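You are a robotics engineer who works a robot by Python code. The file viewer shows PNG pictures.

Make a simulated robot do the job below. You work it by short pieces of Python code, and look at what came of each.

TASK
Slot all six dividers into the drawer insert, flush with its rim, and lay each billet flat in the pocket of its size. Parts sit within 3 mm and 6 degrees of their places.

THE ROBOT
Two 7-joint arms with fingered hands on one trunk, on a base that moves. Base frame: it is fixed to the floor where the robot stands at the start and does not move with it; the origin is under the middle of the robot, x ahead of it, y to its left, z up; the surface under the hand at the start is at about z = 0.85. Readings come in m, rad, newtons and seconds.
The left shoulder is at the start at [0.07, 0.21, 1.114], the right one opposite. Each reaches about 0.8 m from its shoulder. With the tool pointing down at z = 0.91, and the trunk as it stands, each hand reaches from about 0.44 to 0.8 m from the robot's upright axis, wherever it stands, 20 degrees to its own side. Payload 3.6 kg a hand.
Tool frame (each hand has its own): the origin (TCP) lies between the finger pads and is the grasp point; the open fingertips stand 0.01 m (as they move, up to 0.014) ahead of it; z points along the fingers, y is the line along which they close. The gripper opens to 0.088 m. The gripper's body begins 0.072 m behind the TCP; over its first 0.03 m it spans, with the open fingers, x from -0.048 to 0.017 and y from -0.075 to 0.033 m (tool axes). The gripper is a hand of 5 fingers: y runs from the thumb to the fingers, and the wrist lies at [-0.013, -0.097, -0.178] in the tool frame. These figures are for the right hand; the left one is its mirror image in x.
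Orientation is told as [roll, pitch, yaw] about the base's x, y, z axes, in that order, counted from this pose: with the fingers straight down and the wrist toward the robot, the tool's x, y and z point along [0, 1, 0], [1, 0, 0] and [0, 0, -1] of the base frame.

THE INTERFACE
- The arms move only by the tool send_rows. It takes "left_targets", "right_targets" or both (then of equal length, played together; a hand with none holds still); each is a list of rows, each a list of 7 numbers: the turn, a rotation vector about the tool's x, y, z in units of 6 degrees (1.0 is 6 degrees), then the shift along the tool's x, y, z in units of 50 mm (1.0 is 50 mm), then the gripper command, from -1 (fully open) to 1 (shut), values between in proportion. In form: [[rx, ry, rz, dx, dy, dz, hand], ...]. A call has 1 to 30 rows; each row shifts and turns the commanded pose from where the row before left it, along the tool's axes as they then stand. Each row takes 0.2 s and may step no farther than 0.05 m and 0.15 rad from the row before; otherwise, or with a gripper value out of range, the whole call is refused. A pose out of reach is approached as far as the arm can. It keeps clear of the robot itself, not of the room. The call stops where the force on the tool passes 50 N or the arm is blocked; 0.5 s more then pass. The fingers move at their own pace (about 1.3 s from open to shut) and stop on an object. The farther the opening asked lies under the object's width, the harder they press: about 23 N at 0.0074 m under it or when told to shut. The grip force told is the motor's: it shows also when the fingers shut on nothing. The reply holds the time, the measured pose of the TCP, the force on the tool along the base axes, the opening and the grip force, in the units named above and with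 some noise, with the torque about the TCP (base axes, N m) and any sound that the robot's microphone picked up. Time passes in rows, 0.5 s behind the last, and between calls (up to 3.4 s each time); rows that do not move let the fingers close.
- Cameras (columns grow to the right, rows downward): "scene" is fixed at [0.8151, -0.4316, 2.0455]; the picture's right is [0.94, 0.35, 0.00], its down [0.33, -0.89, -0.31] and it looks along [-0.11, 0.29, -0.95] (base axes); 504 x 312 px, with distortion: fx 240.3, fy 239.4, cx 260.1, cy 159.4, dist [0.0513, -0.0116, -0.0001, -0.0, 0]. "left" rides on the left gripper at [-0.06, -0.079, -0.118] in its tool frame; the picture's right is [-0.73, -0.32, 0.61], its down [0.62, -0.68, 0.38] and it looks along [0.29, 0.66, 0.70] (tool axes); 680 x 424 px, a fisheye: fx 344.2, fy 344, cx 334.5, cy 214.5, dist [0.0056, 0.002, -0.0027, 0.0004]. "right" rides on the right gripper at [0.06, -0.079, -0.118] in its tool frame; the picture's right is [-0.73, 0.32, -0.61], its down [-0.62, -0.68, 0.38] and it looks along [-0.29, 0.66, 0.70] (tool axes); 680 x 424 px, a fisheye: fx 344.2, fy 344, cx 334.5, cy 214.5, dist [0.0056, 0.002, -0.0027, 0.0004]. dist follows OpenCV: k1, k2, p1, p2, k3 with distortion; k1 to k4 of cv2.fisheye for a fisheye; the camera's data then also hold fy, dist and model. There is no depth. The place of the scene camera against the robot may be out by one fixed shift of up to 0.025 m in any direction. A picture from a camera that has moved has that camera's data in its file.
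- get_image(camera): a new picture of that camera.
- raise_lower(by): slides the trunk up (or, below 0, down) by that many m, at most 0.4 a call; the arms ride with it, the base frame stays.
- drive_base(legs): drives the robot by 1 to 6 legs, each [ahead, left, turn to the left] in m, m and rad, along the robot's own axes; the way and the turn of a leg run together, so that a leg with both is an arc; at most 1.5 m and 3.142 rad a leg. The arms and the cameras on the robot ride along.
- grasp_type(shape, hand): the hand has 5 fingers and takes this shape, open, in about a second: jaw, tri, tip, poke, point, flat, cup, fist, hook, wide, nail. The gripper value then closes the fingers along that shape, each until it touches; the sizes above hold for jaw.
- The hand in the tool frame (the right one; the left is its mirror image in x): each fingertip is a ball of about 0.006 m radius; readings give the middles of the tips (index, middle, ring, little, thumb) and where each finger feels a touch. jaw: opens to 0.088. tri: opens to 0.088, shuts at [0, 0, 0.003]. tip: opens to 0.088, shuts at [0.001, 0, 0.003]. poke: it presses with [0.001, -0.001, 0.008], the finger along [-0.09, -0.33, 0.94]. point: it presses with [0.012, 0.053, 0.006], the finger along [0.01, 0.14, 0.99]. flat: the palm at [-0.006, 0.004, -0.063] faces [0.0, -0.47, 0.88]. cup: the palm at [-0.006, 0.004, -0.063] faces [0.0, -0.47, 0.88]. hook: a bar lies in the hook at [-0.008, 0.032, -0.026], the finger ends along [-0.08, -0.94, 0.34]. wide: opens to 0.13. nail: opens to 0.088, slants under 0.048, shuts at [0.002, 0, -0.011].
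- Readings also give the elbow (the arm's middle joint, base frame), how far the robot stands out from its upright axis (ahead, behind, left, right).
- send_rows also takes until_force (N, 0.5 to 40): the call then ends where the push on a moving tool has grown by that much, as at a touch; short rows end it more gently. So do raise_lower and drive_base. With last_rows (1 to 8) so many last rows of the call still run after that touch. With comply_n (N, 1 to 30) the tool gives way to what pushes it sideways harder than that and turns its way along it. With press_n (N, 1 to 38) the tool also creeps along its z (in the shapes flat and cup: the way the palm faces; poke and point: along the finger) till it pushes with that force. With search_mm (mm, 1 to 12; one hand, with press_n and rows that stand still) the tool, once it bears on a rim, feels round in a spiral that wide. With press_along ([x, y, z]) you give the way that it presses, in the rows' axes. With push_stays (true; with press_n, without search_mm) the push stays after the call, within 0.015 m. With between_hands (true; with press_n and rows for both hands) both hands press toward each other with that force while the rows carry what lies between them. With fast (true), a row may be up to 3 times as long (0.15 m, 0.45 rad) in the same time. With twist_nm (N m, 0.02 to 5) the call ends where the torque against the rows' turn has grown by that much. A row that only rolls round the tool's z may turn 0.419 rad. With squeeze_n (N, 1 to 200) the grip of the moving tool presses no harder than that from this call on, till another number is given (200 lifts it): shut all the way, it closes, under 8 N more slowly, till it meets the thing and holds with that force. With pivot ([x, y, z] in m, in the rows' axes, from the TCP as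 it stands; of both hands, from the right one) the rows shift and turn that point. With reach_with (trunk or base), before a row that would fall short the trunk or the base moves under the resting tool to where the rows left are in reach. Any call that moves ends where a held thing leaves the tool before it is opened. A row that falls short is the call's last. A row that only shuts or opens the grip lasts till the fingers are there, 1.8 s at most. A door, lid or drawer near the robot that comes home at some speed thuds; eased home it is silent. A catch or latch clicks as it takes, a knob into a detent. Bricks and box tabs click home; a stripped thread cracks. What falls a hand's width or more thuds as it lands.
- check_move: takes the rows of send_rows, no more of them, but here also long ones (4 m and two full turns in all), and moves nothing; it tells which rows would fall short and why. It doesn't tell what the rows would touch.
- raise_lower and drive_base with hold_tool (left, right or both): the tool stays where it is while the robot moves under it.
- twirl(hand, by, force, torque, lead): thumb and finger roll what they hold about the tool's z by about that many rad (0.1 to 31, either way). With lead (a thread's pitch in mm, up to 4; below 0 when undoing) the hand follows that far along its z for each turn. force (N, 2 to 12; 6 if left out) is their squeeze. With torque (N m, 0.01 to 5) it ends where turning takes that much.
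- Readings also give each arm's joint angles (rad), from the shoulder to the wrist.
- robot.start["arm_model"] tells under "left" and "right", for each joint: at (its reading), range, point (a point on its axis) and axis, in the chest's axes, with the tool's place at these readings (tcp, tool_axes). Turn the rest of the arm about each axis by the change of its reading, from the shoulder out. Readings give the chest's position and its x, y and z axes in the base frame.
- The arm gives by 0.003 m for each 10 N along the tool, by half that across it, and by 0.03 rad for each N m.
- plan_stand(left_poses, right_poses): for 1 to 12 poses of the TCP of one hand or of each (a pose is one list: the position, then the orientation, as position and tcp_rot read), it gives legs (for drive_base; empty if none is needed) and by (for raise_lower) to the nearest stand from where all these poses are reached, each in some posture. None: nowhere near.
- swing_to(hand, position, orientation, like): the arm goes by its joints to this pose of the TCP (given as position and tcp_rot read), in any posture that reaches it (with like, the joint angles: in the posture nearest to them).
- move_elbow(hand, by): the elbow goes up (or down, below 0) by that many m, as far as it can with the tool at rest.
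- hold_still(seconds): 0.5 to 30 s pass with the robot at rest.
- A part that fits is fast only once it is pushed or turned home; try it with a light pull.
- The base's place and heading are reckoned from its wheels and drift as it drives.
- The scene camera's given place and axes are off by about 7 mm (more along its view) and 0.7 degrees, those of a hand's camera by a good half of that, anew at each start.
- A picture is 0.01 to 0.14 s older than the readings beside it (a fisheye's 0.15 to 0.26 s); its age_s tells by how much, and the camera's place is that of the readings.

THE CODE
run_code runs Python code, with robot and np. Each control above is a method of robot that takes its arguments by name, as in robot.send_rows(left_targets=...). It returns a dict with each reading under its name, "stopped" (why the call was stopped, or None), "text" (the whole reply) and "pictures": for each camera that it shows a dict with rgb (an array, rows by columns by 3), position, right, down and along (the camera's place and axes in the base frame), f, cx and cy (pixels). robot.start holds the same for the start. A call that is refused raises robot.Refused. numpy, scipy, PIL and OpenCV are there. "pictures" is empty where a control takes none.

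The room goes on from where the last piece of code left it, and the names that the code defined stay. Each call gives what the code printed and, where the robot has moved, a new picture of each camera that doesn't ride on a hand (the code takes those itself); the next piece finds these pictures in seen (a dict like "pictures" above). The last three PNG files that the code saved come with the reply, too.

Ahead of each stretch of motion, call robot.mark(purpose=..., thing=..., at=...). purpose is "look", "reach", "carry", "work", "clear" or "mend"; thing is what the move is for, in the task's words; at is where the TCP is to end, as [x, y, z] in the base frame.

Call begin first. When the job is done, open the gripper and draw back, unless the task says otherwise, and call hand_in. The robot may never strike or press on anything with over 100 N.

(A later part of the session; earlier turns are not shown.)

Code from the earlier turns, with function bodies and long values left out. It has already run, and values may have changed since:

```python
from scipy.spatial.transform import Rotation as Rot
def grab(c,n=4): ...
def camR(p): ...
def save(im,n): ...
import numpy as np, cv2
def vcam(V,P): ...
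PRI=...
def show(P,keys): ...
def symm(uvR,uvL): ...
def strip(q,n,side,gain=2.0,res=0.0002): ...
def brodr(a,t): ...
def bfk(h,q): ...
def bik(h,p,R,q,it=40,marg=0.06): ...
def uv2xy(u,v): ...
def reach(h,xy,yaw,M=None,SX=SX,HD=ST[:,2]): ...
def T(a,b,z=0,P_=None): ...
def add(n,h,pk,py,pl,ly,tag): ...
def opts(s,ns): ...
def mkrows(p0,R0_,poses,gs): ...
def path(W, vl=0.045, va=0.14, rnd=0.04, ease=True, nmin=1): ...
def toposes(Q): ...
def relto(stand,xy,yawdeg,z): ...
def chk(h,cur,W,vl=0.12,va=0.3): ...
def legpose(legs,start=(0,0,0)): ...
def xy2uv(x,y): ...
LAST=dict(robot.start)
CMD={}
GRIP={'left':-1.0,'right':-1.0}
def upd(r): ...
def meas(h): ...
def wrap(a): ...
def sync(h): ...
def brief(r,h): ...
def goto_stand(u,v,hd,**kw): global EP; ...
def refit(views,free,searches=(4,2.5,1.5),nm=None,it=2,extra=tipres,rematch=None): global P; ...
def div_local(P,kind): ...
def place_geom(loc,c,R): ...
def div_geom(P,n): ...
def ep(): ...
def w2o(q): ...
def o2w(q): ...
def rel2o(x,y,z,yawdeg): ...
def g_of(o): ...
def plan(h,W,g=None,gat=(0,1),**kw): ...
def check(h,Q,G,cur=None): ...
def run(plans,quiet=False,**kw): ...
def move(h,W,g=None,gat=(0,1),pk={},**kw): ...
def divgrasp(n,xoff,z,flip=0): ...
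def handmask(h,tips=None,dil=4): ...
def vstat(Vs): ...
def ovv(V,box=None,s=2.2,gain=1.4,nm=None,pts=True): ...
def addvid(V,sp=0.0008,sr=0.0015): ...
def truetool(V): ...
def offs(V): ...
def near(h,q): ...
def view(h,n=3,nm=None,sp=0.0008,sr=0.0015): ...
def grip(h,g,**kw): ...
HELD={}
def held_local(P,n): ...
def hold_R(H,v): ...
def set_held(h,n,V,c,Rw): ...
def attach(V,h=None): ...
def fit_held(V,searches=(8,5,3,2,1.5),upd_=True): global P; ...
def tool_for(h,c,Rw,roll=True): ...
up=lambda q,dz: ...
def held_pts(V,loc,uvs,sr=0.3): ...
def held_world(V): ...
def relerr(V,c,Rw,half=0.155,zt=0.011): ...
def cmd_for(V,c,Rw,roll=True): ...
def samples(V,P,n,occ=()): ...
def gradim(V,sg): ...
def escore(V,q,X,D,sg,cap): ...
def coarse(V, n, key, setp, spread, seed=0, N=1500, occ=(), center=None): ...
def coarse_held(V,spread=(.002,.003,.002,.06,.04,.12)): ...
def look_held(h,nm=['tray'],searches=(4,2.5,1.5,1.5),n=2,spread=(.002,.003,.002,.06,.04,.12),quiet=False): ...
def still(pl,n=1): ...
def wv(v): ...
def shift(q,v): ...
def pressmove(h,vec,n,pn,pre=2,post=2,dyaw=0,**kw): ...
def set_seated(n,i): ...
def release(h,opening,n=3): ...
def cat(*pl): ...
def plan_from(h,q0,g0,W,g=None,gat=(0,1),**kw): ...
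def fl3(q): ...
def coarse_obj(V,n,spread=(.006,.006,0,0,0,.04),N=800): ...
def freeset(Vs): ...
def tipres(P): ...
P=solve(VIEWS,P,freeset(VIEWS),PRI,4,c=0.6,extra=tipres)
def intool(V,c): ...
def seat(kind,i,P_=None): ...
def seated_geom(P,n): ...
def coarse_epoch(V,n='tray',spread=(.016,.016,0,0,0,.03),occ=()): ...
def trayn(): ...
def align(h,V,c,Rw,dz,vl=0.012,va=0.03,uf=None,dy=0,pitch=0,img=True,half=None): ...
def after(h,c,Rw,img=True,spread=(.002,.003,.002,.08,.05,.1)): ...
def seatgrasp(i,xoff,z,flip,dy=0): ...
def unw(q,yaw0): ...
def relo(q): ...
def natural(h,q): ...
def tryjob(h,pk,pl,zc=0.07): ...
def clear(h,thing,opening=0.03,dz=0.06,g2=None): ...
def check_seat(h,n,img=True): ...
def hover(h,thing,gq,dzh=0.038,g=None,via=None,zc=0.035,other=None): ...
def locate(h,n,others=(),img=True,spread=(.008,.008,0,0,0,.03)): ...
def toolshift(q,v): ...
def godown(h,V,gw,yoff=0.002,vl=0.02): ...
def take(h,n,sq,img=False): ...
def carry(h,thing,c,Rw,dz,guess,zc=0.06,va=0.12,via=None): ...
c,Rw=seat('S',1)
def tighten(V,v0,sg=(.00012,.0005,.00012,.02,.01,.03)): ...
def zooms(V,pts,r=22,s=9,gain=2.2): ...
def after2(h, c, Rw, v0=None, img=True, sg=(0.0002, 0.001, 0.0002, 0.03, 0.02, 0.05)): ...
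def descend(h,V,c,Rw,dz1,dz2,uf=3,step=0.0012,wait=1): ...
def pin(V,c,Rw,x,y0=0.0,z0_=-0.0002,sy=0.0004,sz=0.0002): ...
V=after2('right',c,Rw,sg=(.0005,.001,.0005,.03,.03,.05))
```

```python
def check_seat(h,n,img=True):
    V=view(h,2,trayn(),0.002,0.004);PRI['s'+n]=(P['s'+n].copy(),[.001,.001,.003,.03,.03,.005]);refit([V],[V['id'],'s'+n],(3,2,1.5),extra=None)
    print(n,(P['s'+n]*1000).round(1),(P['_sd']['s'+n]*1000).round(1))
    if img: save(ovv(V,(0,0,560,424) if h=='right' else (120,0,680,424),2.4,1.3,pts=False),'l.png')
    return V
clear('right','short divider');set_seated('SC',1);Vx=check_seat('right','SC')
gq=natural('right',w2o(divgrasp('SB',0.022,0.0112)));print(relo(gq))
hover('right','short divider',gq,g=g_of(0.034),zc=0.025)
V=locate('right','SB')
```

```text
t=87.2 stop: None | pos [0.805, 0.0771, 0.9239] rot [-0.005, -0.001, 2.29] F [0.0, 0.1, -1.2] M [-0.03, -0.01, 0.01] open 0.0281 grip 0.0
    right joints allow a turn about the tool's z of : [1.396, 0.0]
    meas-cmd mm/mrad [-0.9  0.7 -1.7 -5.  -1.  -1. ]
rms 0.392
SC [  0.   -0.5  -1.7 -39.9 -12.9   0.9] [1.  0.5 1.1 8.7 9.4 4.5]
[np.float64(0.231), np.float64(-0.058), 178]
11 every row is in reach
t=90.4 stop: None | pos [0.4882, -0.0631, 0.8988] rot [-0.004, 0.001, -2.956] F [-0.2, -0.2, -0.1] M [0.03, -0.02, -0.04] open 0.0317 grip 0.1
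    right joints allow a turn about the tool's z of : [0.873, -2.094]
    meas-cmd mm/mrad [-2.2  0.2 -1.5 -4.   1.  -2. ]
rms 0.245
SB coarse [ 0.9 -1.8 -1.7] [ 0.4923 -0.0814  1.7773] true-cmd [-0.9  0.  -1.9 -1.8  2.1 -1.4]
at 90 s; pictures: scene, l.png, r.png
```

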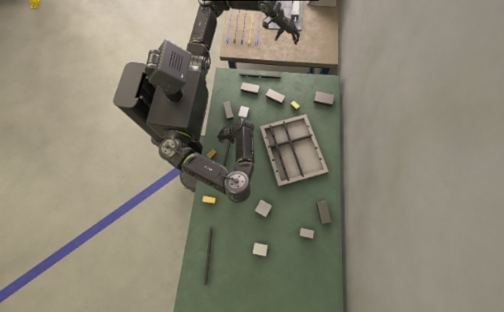

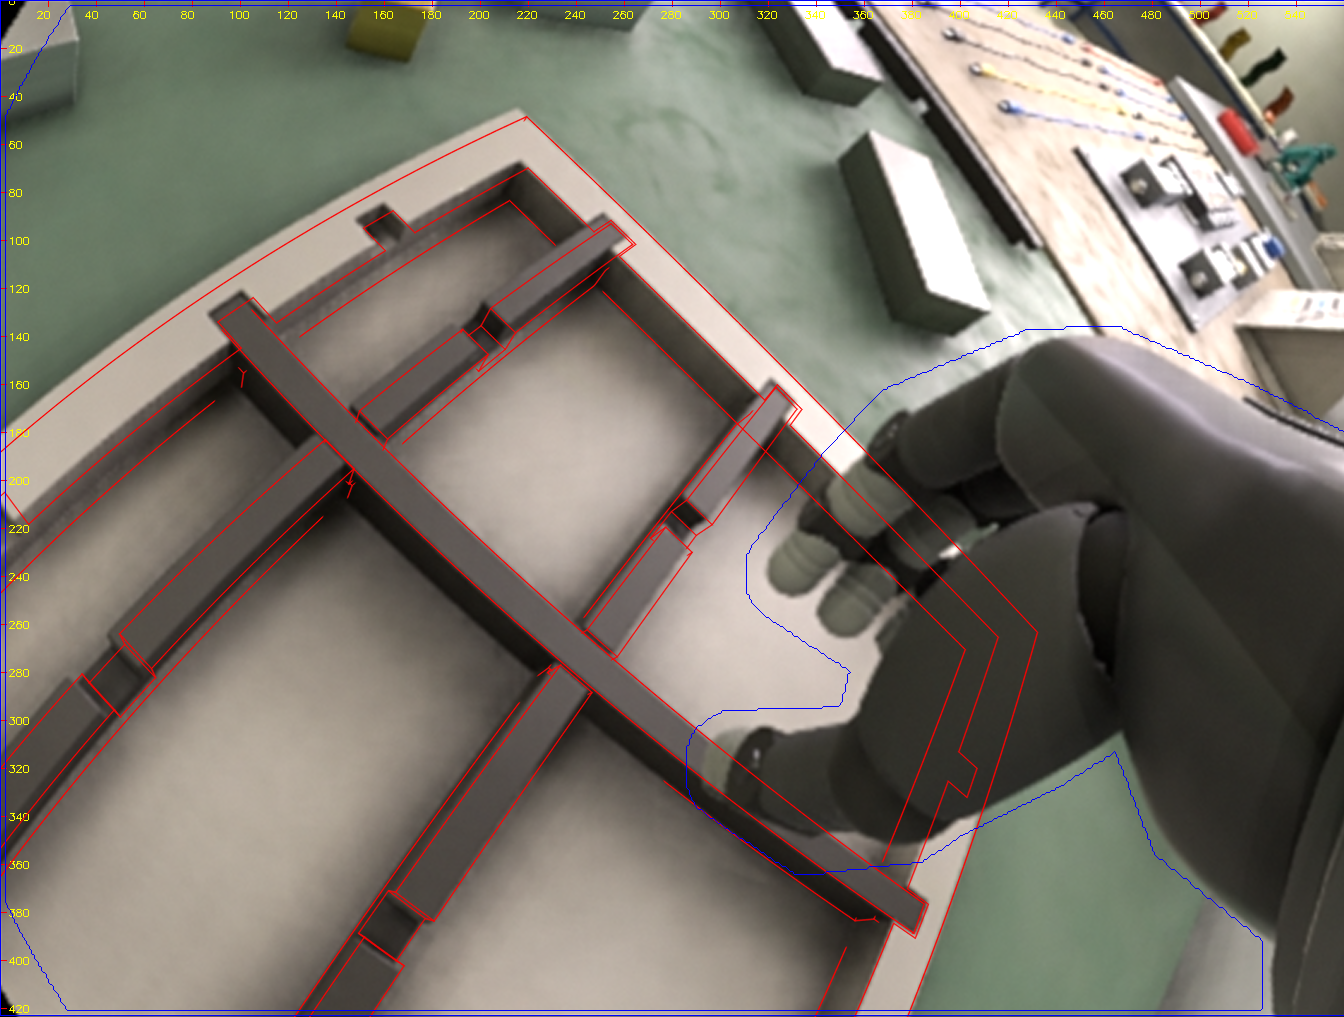

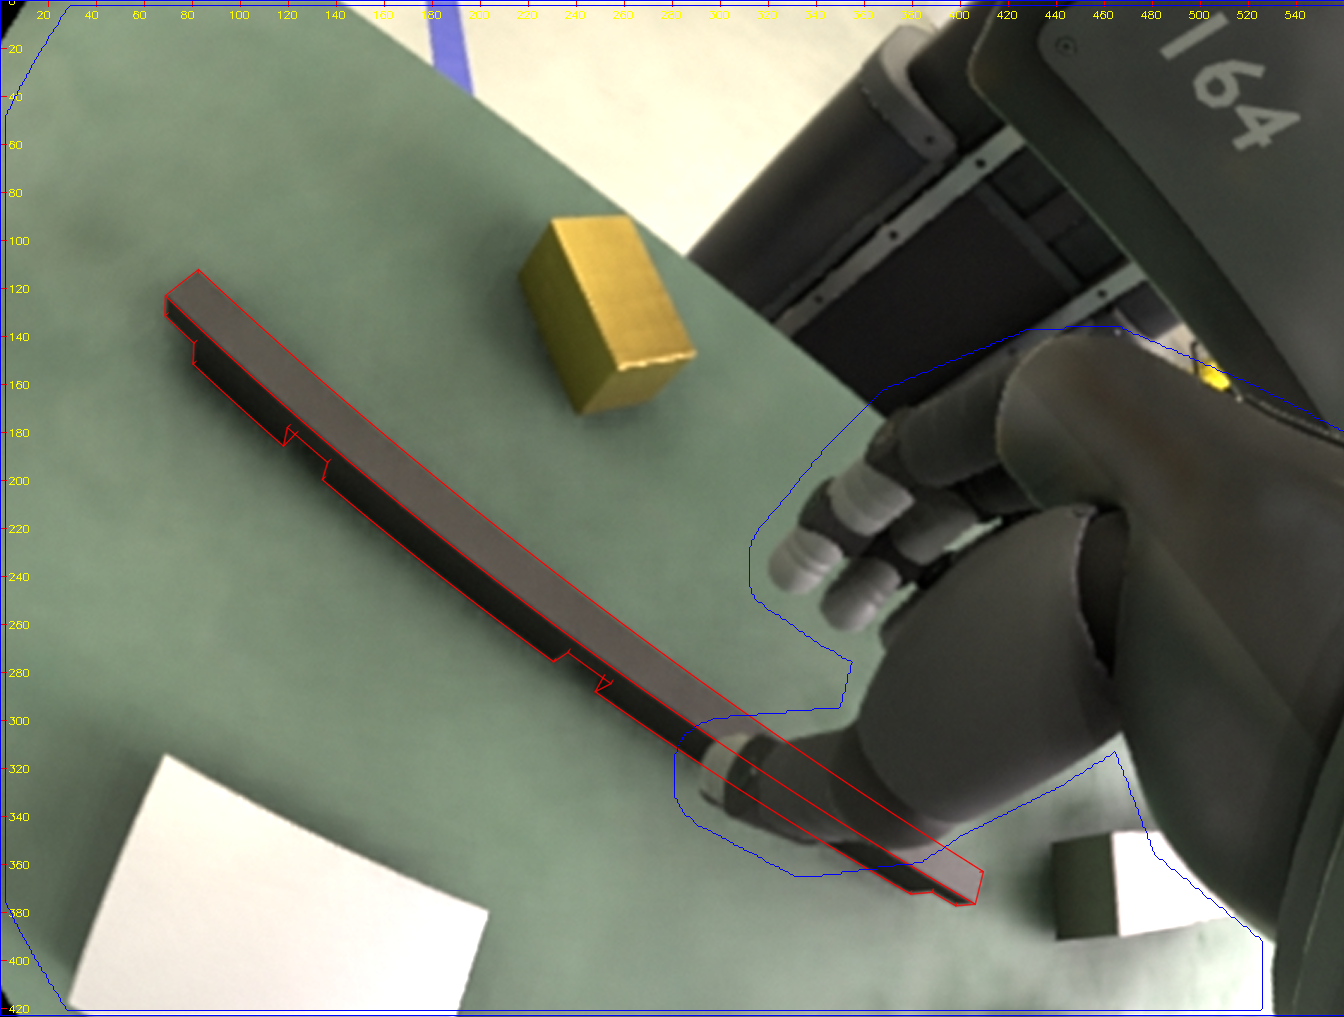

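```python
def coarse_view(V,n='tray',spread=(.005,.005,.003,.004,.004,.008),occ=()):
    q=vcam(V,P);c0=truetool(V)[:3];b=coarse(V,n,None,None,spread,center=(c0,np.eye(3)),N=1200,occ=occ)
    Ri=Rot.from_rotvec(b[3:]).as_matrix().T;pos=Ri@(q['position']-c0-b[:3])+c0;Rc=Ri@camR(q)
    P[V['id']]=np.zeros(6);q0=vcam(V,P);R0_=camR(q0);P[V['id']]=np.r_[R0_.T@(pos-q0['position']),Rot.from_matrix(R0_.T@Rc).as_rotvec()]
P['sSC']=np.array([0,0,-0.0002,0,0,0.]);PRI['sSC']=(P['sSC'].copy(),[.001,.001,.003,.03,.03,.005])
coarse_view(Vx);refit([Vx],[Vx['id'],'sSC'],(2,1.5),extra=None);print(P['sSC']*1000,P[Vx['id']]*1000,offs(Vx)*1000)
save(ovv(Vx,(0,0,560,424),2.4,1.3,pts=False),'l.png')
godown('right',V,divgrasp('SB',0.022,0.0112),yoff=0.001)
V=take('right','SB',10)
```

```text
rms 0.29
[  0.0404   0.1894  -2.7583 -35.6324  -0.8898  -0.155 ] [ 0.791   0.4138  1.9261 -3.0207  4.5801  3.5476] [ 0.4956  0.2802 -1.9486 -8.6262 -2.9965 -5.7272]
t=91.7 stop: None | pos [0.4903, -0.0653, 0.8633] rot [-0.004, 0.001, -2.956] F [0.1, -0.3, 0.2] M [0.0, 0.0, 0.07] open 0.0317 grip 0.0
    right joints allow a turn about the tool's z of : [1.047, -2.094]
    meas-cmd mm/mrad [-0.6  0.  -0.9 -5.8  3.1 -4.6]
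rms 0.189
in tool [21.4 -0.2 12.2]
at 92 s; pictures: scene, l.png
```

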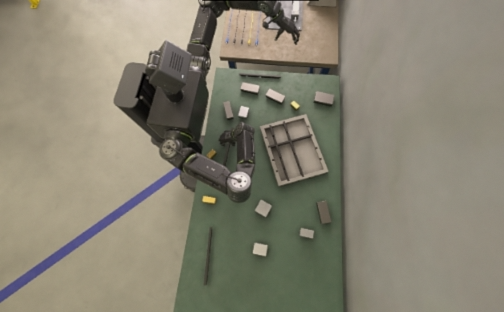

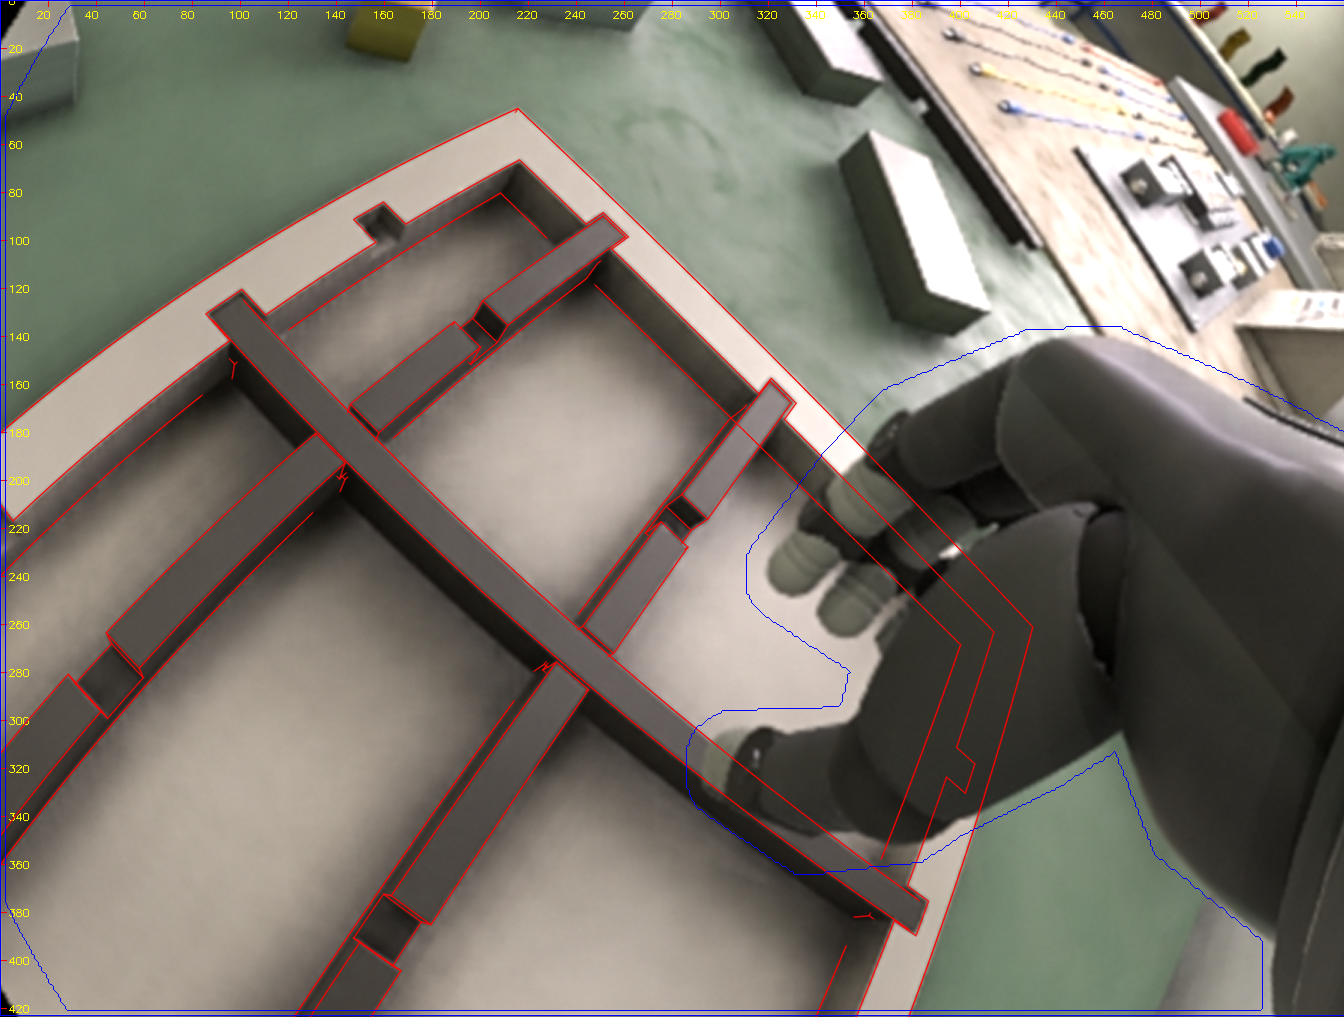

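```python
P['sSC']=np.array([0,0,-0.0003,0,0,0.])
def look_held(h,nm=['tray'],searches=(3,2,1.5,1.2),n=2,spread=(.002,.003,.002,.06,.04,.12),quiet=False):
    V=view(h,n,list(nm),0.003,0.006);attach(V);coarse_held(V,spread)
    if 'tray' in nm: coarse_view(V,occ=['held'])
    refit([V],[V['id'],V['hold']],searches,extra=None)
    if not quiet: print('held',(P[V['hold']]*1000).round(1),'true-cmd',(offs(V)*1000).round(1))
    return V
r=grip('right',1.0,squeeze_n=10)
c,Rw=seat('S',0)
carry('right','short divider',c,Rw,0.026,(0.001,-0.015,0.085))
V=after('right',c,Rw,spread=(.003,.004,.003,.1,.1,.12))
```

```text
t=93.4 stop: None | pos [0.4901, -0.0652, 0.8635] rot [-0.004, 0.001, -2.956] F [0.6, -0.8, 0.6] M [0.01, 0.0, 0.01] open 0.0044 grip 10.3
    left_mean force : [0.07, 0.18, -0.1]
    right_mean force : [-0.06, -0.22, 0.36]
    right_touch : [[0.0058, 0.0025, 0.0047], [-0.0098, 0.0008, 0.0017], [-0.0229, 0.0001, 0.0012], None, [-0.0001, -0.0089, 0.0034]]
    right joints allow a turn about the tool's z of : [1.047, -2.094]
    meas-cmd mm/mrad [-0.8  0.1 -0.7 -5.8  3.1 -4.6]
14 every row is in reach
t=96.6 stop: None | pos [0.7756, 0.1172, 0.8925] rot [0.014, 0.002, 2.286] F [-0.2, 0.1, 0.1] M [-0.01, 0.0, -0.03] open 0.0021 grip 9.9
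    right_touch : [[0.0067, 0.0008, 0.004], [-0.0086, -0.0005, 0.003], [-0.0231, -0.0009, 0.0012], None, [0.0003, -0.0085, 0.0028]]
    right joints allow a turn about the tool's z of : [1.222, -0.175]
    meas-cmd mm/mrad [ 0.2 -0.4 -1.3 -1.   2.6  1.2]
rms 0.353
held [ 21.8  -2.8  12.1  37.  -11.6  67.9] true-cmd [ 0.9  0.7 -0.9 -2.   0.9 -0.5]
rel mm [ 1.08 -3.83 25.1 ] rot mrad [-37.7  -0.2  16.8] ends [[1.09, -5.36, 25.1], [1.06, -1.47, 25.08]]
at 97 s; pictures: scene, r.png
```

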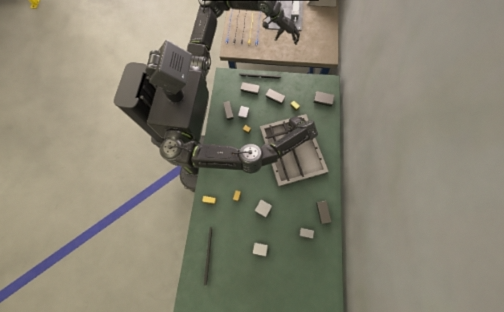

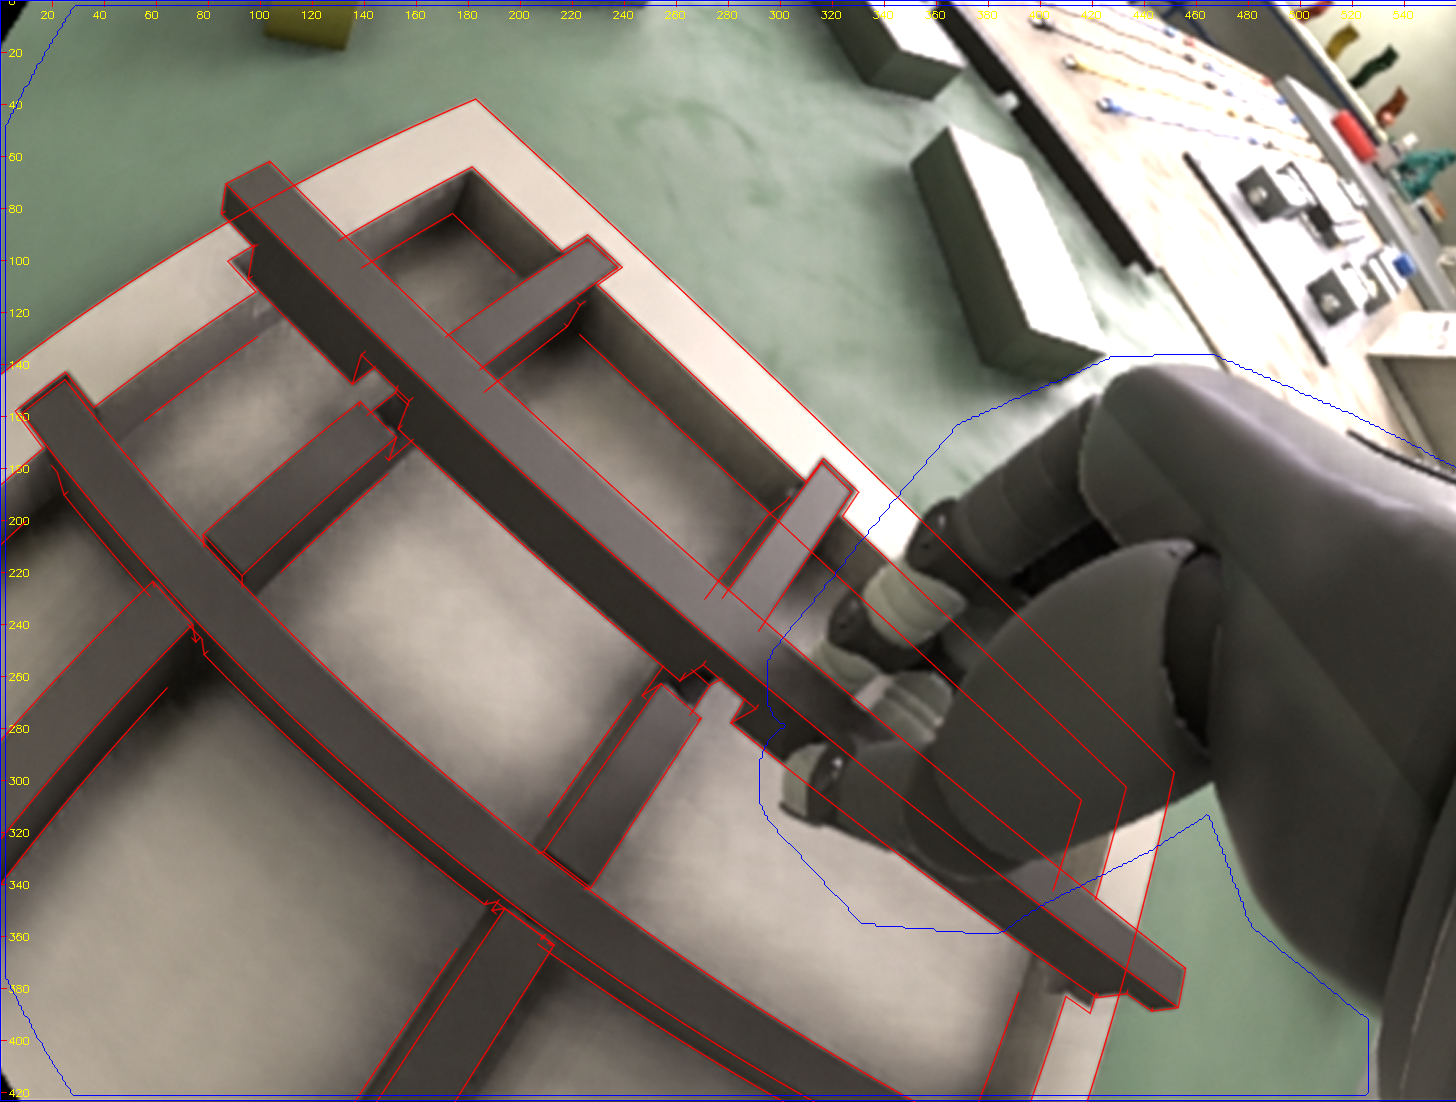

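```python
def fit_seated(V):
    ks=trayn()[1:]
    for k in ks: PRI[k]=(P[k]*[1,1,0,0,0,0]+[0,0,-0.0003,0,0,0],[.0005,.0005,.0002,.01,.001,.002])
    refit([V],[V['id']]+ks,(1.5,1.2),extra=None)
    print({k:(P[k][[0,1,5]]*1000).round(2).tolist() for k in ks})
fit_seated(V);relerr(V,c,Rw,0.116)
def aim(c,Rw):
    a=np.array([P['sL1'][0],P['sL2'][0],0]);b=np.array([P['sL1'][1],P['sL2'][1],0])
    return c-Rw[:,1]*(a.max()+a.min())/2+Rw[:,0]*(b.max()+b.min())/2
ca=aim(c,Rw);print((ca-c)@Rw*1000)
V=align('right',V,ca,Rw,0.018,vl=0.004,va=0.015,img=False)
d,rv=relerr(V,ca,Rw,0.116)
if abs(d[0])<0.0015:
    r=descend('right',V,ca,Rw,0.0175,0.0088,uf=3,step=0.002,wait=0)
    V=after2('right',ca,Rw)
```

```text
rms 0.176
{'sL1': [0.07, 0.08, 0.19], 'sL2': [0.5, -0.27, 0.44], 'sSC': [0.22, -0.83, -0.46]}
rel mm [ 1.15 -4.58 25.26] rot mrad [-32.7   0.2  14.7] ends [[1.16, -5.92, 25.3], [1.14, -2.52, 25.21]]
[-0.0934 -0.249   0.    ]
t=97.7 stop: None | pos [0.7733, 0.1203, 0.8868] rot [0.012, -0.032, 2.268] F [-0.5, -0.4, -0.6] M [0.0, -0.01, -0.01] open 0.0023 grip 10.0
    right_touch : [[0.0073, 0.0011, 0.0035], [-0.0096, 0.0005, 0.0029], [-0.0228, 0.0002, 0.0001], None, [-0.0002, -0.0085, 0.003]]
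    right joints allow a turn about the tool's z of : [1.222, -0.175]
    meas-cmd mm/mrad [ 1.   0.5  0.1 -0.3  1.2 -2.1]
rms 0.19
held [ 21.6  -3.1  12.5  19.3 -34.9  50.1] true-cmd [ 2.6 -0.2 -0.6 -0.   1.7 -4. ]
rel mm [ 0.86 -1.15 17.72] rot mrad [ 12.6 -21.4  16. ] ends [[0.67, -3.14, 15.22], [0.59, 0.55, 20.21]]
rel mm [ 0.86 -1.15 17.72] rot mrad [ 12.6 -21.4  16. ] ends [[0.67, -3.14, 15.22], [0.59, 0.55, 20.21]]
t=99.9 stop: None | pos [0.7719, 0.1214, 0.8772] rot [0.029, -0.024, 2.255] F [-0.9, 0.3, -0.4] M [0.0, 0.0, 0.03] open 0.0023 grip 9.9
    right_touch : [[0.0068, 0.001, 0.0043], [-0.0091, 0.0004, 0.0033], [-0.0232, -0.0001, -0.0007], None, [-0.0006, -0.0093, 0.0023]]
    right joints allow a turn about the tool's z of : [1.222, -0.175]
    meas-cmd mm/mrad [ 0.6  1.1 -0.1 -5.4 -2.   1.5]
rms 0.214
held [ 21.6  -3.7  12.4 -20.7 -31.6  18.2] true-cmd [ 1.6  0.5 -1.4 -6.5 -3.8 -3.8]
rel mm [-0.27  0.62  8.03] rot mrad [46.3 -2.3 31.4] ends [[-0.23, -3.52, 7.67], [-0.34, 3.74, 8.37]]
at 100 s; pictures: scene, r.png
```

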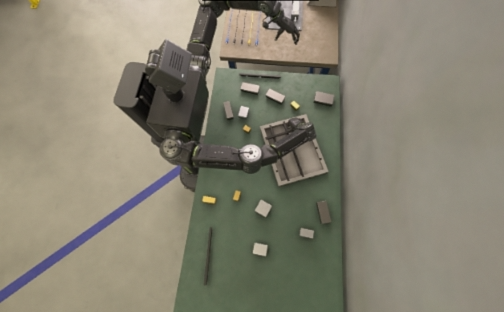

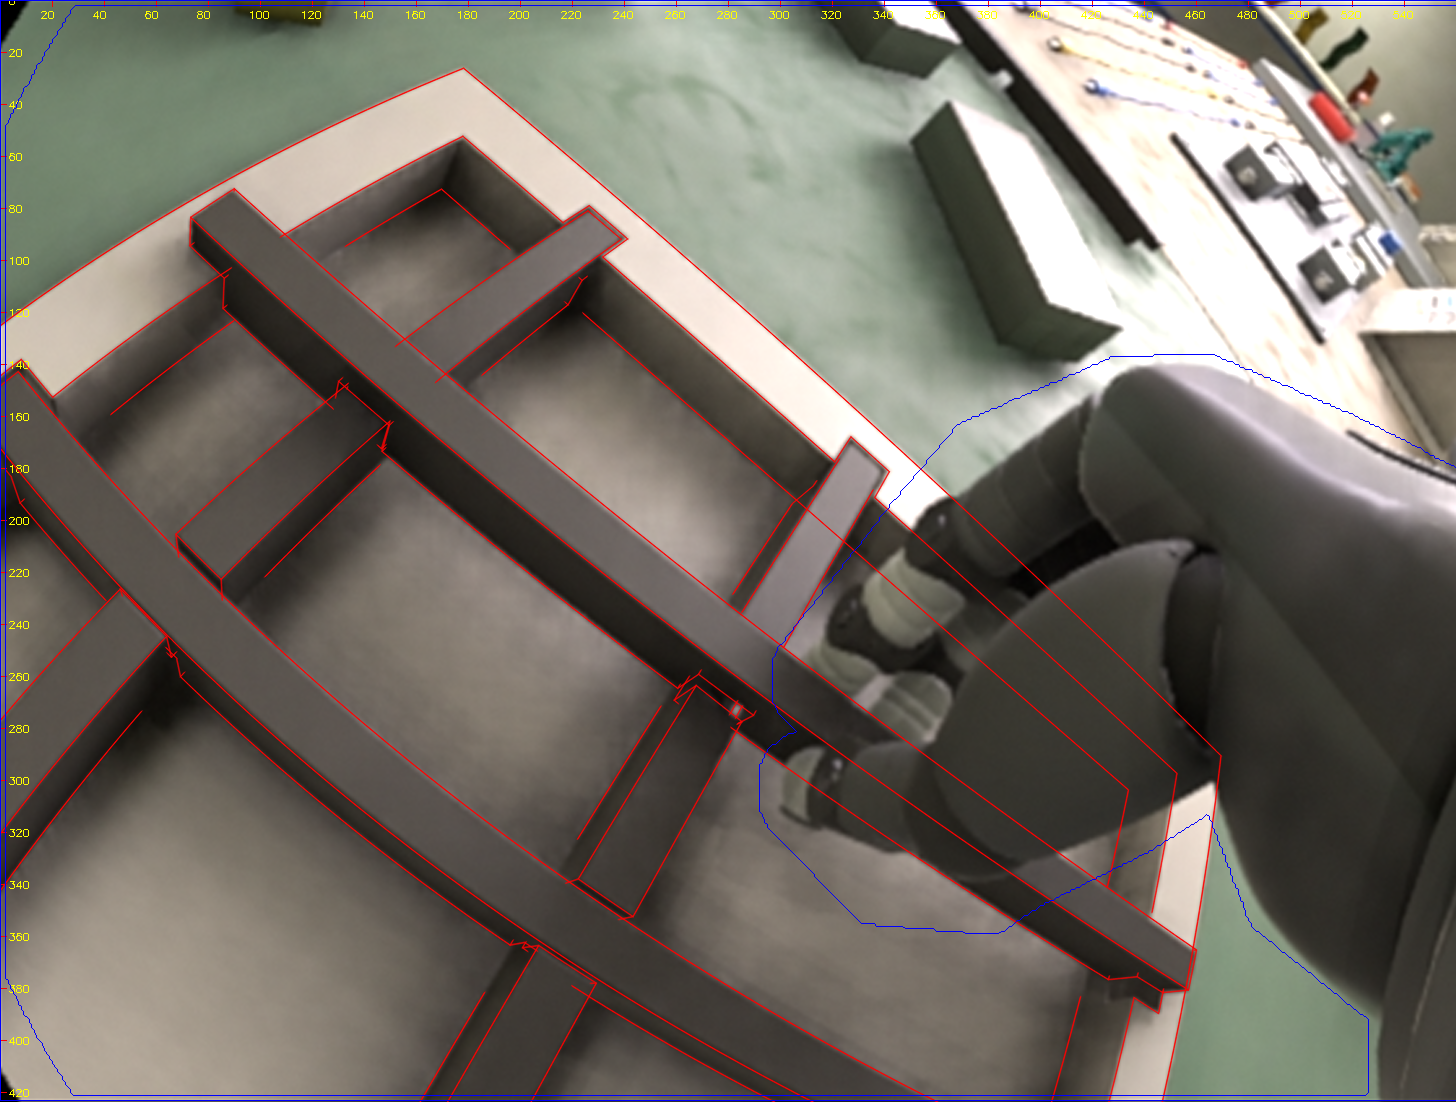

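```python
tg=cmd_for(V,ca+[0,0,0.0085],Rw);r=run({'right':still(plan('right',[tg],vl=0.002,va=0.02),1)},until_force=3)
V=after2('right',ca,Rw)
```

```text
t=101.3 stop: None | pos [0.7722, 0.1209, 0.8752] rot [0.037, 0.018, 2.221] F [0.0, 0.3, -0.7] M [0.01, -0.02, 0.04] open 0.0032 grip 10.6
    right_touch : [[0.0078, 0.0018, 0.0038], [-0.0081, 0.0011, 0.0034], [-0.0225, 0.0009, -0.0002], None, [-0.0001, -0.0092, 0.0037]]
    right joints allow a turn about the tool's z of : [1.047, -0.175]
    meas-cmd mm/mrad [ 0.1  1.  -2.3 -1.5 -6.2 -1.1]
rms 0.247
held [ 21.7  -3.6  12.4 -20.5 -37.2   8.1] true-cmd [ 1.6  0.1 -1.8  1.  -6.1 -0.9]
rel mm [-0.4  -0.24  8.26] rot mrad [ 2.3  2.2 12.9] ends [[-0.36, -1.77, 8.51], [-0.38, 1.23, 8.01]]
at 101 s; pictures: scene, r.png
```

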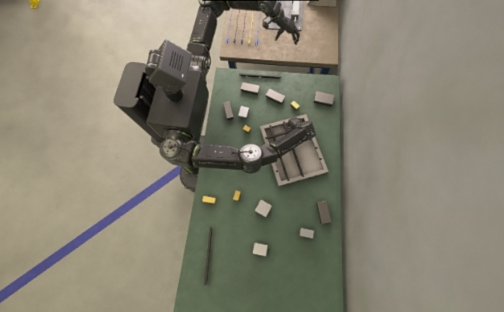

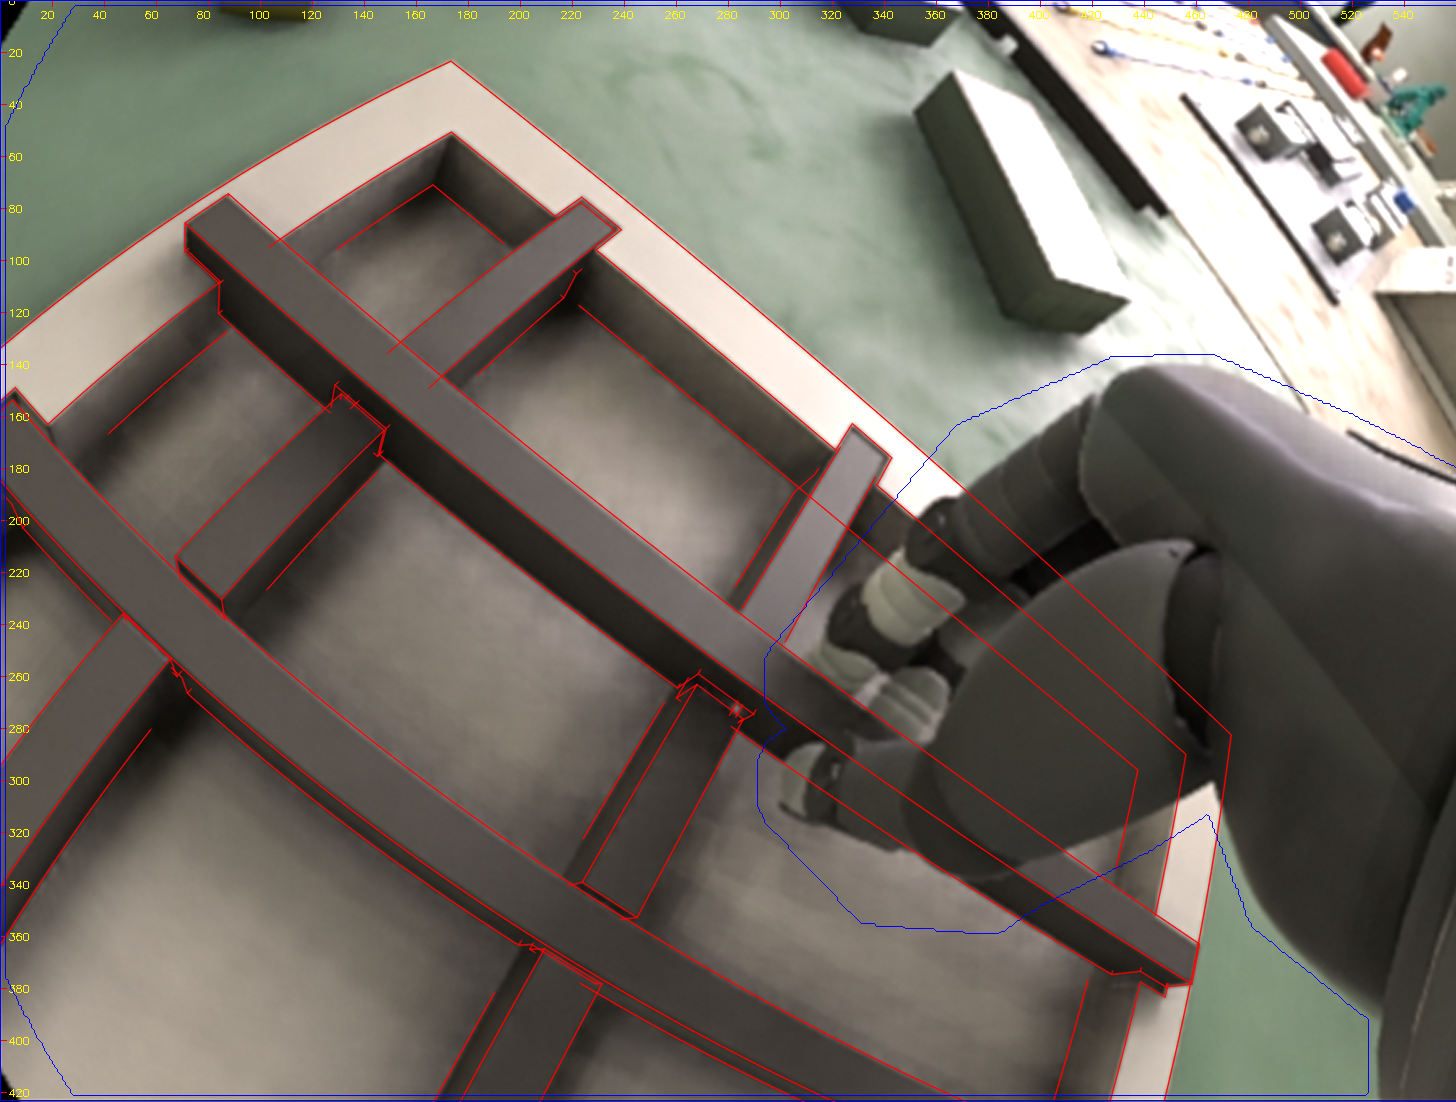

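```python
def presssweep(h,dirv,offs_mm,pn,dyaw=0,along=None):
    q0=CMD[h].copy();Q=np.array([shift(q0,np.array(dirv)*o/1000+(0 if along is None else along))+[0,0,0,0,0,dyaw*min(1,(i+1)/2)] for i,o in enumerate(offs_mm)])
    z0_=LAST[h+'_position'][2]-q0[2]
    r=run({h:(Q,np.full(len(Q),GRIP[h]))},press_n=pn)
    if not r['stopped']: CMD[h][2]=r[h+'_position'][2]-z0_
    return r
robot.mark(purpose='work',thing='short divider',at=fl3(up(CMD['right'],-0.008)))
r=presssweep('right',Rw[:,1],[-0.4,-0.8,-0.8,-0.5,-0.2,0.1,0.4,0.6,0.6,0.3,0.3,0.3],3.0,dyaw=-0.008,along=Rw[:,0]*0.0003)
V=after2('right',ca,Rw,sg=(.0005,.001,.0005,.03,.03,.05))
```

```text
t=104.1 stop: None | pos [0.77, 0.12, 0.8676] rot [0.038, 0.021, 2.212] F [0.8, 0.1, 1.2] M [-0.04, 0.0, 0.05] open 0.0033 grip 9.8
    left_mean force : [-0.26, -0.01, 0.18]
    right_mean force : [1.42, 1.15, 1.64]
    right_touch : [[0.0071, 0.0007, 0.0042], [-0.0073, 0.0011, 0.0025], [-0.0227, -0.0004, -0.0003], None, [0.0012, -0.0094, 0.003]]
    right joints allow a turn about the tool's z of : [1.047, -0.175]
    meas-cmd mm/mrad [-2.2 -0.4 -9.9 -0.5 -3.2 -2.1]
rms 0.298
held [ 21.8  -3.6  12.4 -13.2 -34.9   8.1] true-cmd [ 1.   0.2 -2.3  1.5 -5.1 -4.4]
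rel mm [-0.6   0.69  0.19] rot mrad [-6.1  5.   1.5] ends [[-0.54, 0.58, 0.77], [-0.54, 0.94, -0.39]]
at 104 s; pictures: scene, r.png
```

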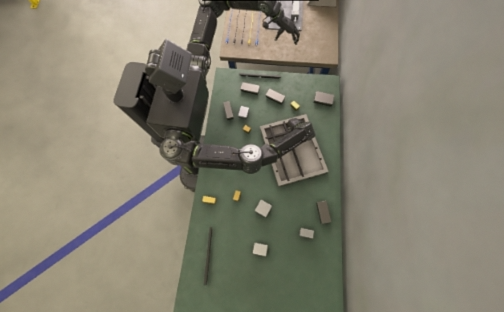

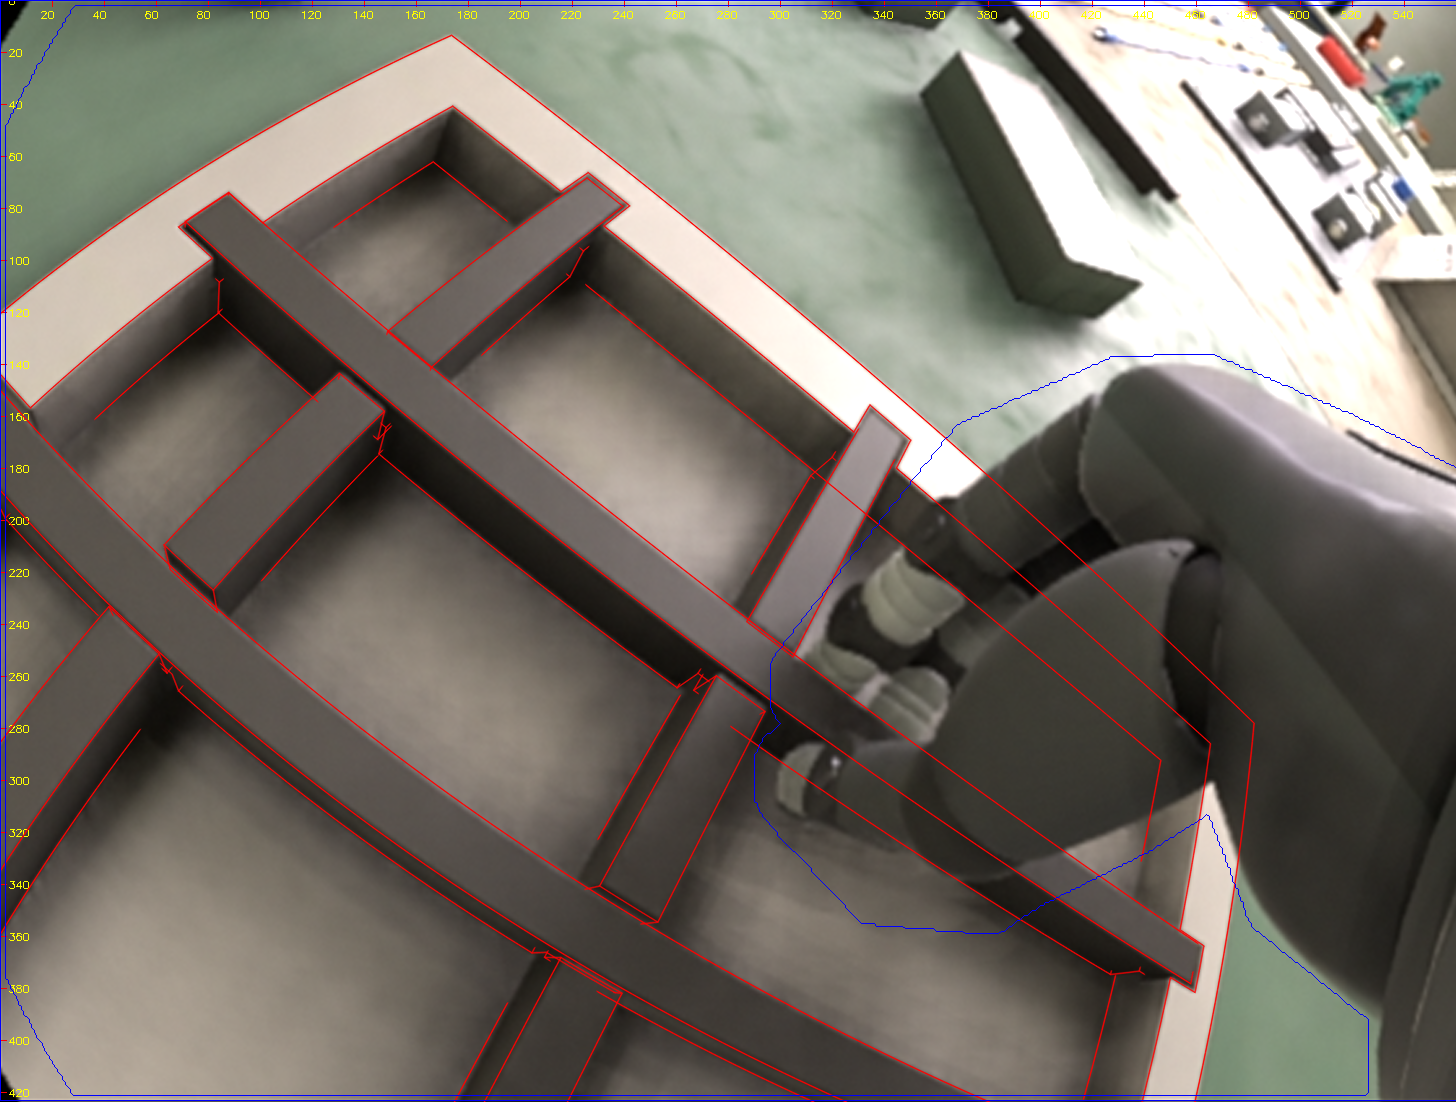

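```python
def check_seat(h,n,img=True):
    P['s'+n]=np.array([0,0,-0.0003,0,0,0.]);V=view(h,2,trayn(),0.002,0.004);coarse_view(V);refit([V],[V['id']],(2,),extra=None);fit_seated(V)
    if img: save(ovv(V,(0,0,560,424) if h=='right' else (120,0,680,424),2.4,1.3,pts=False),'l.png')
    return V
clear('right','short divider');set_seated('SB',0);Vx=check_seat('right','SB');KEEP=[Vx]
gq=natural('right',w2o(divgrasp('SD',-0.02,0.0112,1)));print(relo(gq))
hover('right','short divider',gq,g=g_of(0.034),zc=0.025)
V=locate('right','SD')
```

```text
t=107.0 stop: None | pos [0.7725, 0.1192, 0.9268] rot [-0.004, 0.001, 2.211] F [-0.3, -0.1, 0.3] M [0.01, 0.02, 0.0] open 0.0295 grip 0.0
    right joints allow a turn about the tool's z of : [1.222, -0.175]
    meas-cmd mm/mrad [ 0.3 -1.2 -3.1 -4.   1.  -3.1]
rms 0.474
rms 0.217
{'sL1': [-0.05, -0.12, 1.23], 'sL2': [-0.01, -0.46, 1.21], 'sSC': [0.28, -0.99, -2.61], 'sSB': [-0.01, 0.34, -1.42]}
[np.float64(0.228), np.float64(-0.618), 5]
20 every row is in reach
t=112.0 stop: None | pos [0.6113, -0.6106, 0.8938] rot [0.002, -0.003, 0.312] F [-1.0, -0.3, -0.4] M [0.01, -0.01, 0.02] open 0.0332 grip 0.0
    right joints allow a turn about the tool's z of : [3.665, -0.873]
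    meas-cmd mm/mrad [-2.6 -1.8 -6.5  2.  -3.   1.4]
rms 0.097
SD coarse [ 2.9 -1.3  3.8] [ 0.6169 -0.5841  1.9033] true-cmd [-2.  -2.9 -6.3 -0.9 -2.2  0.8]
at 112 s; pictures: scene, l.png, r.png
```

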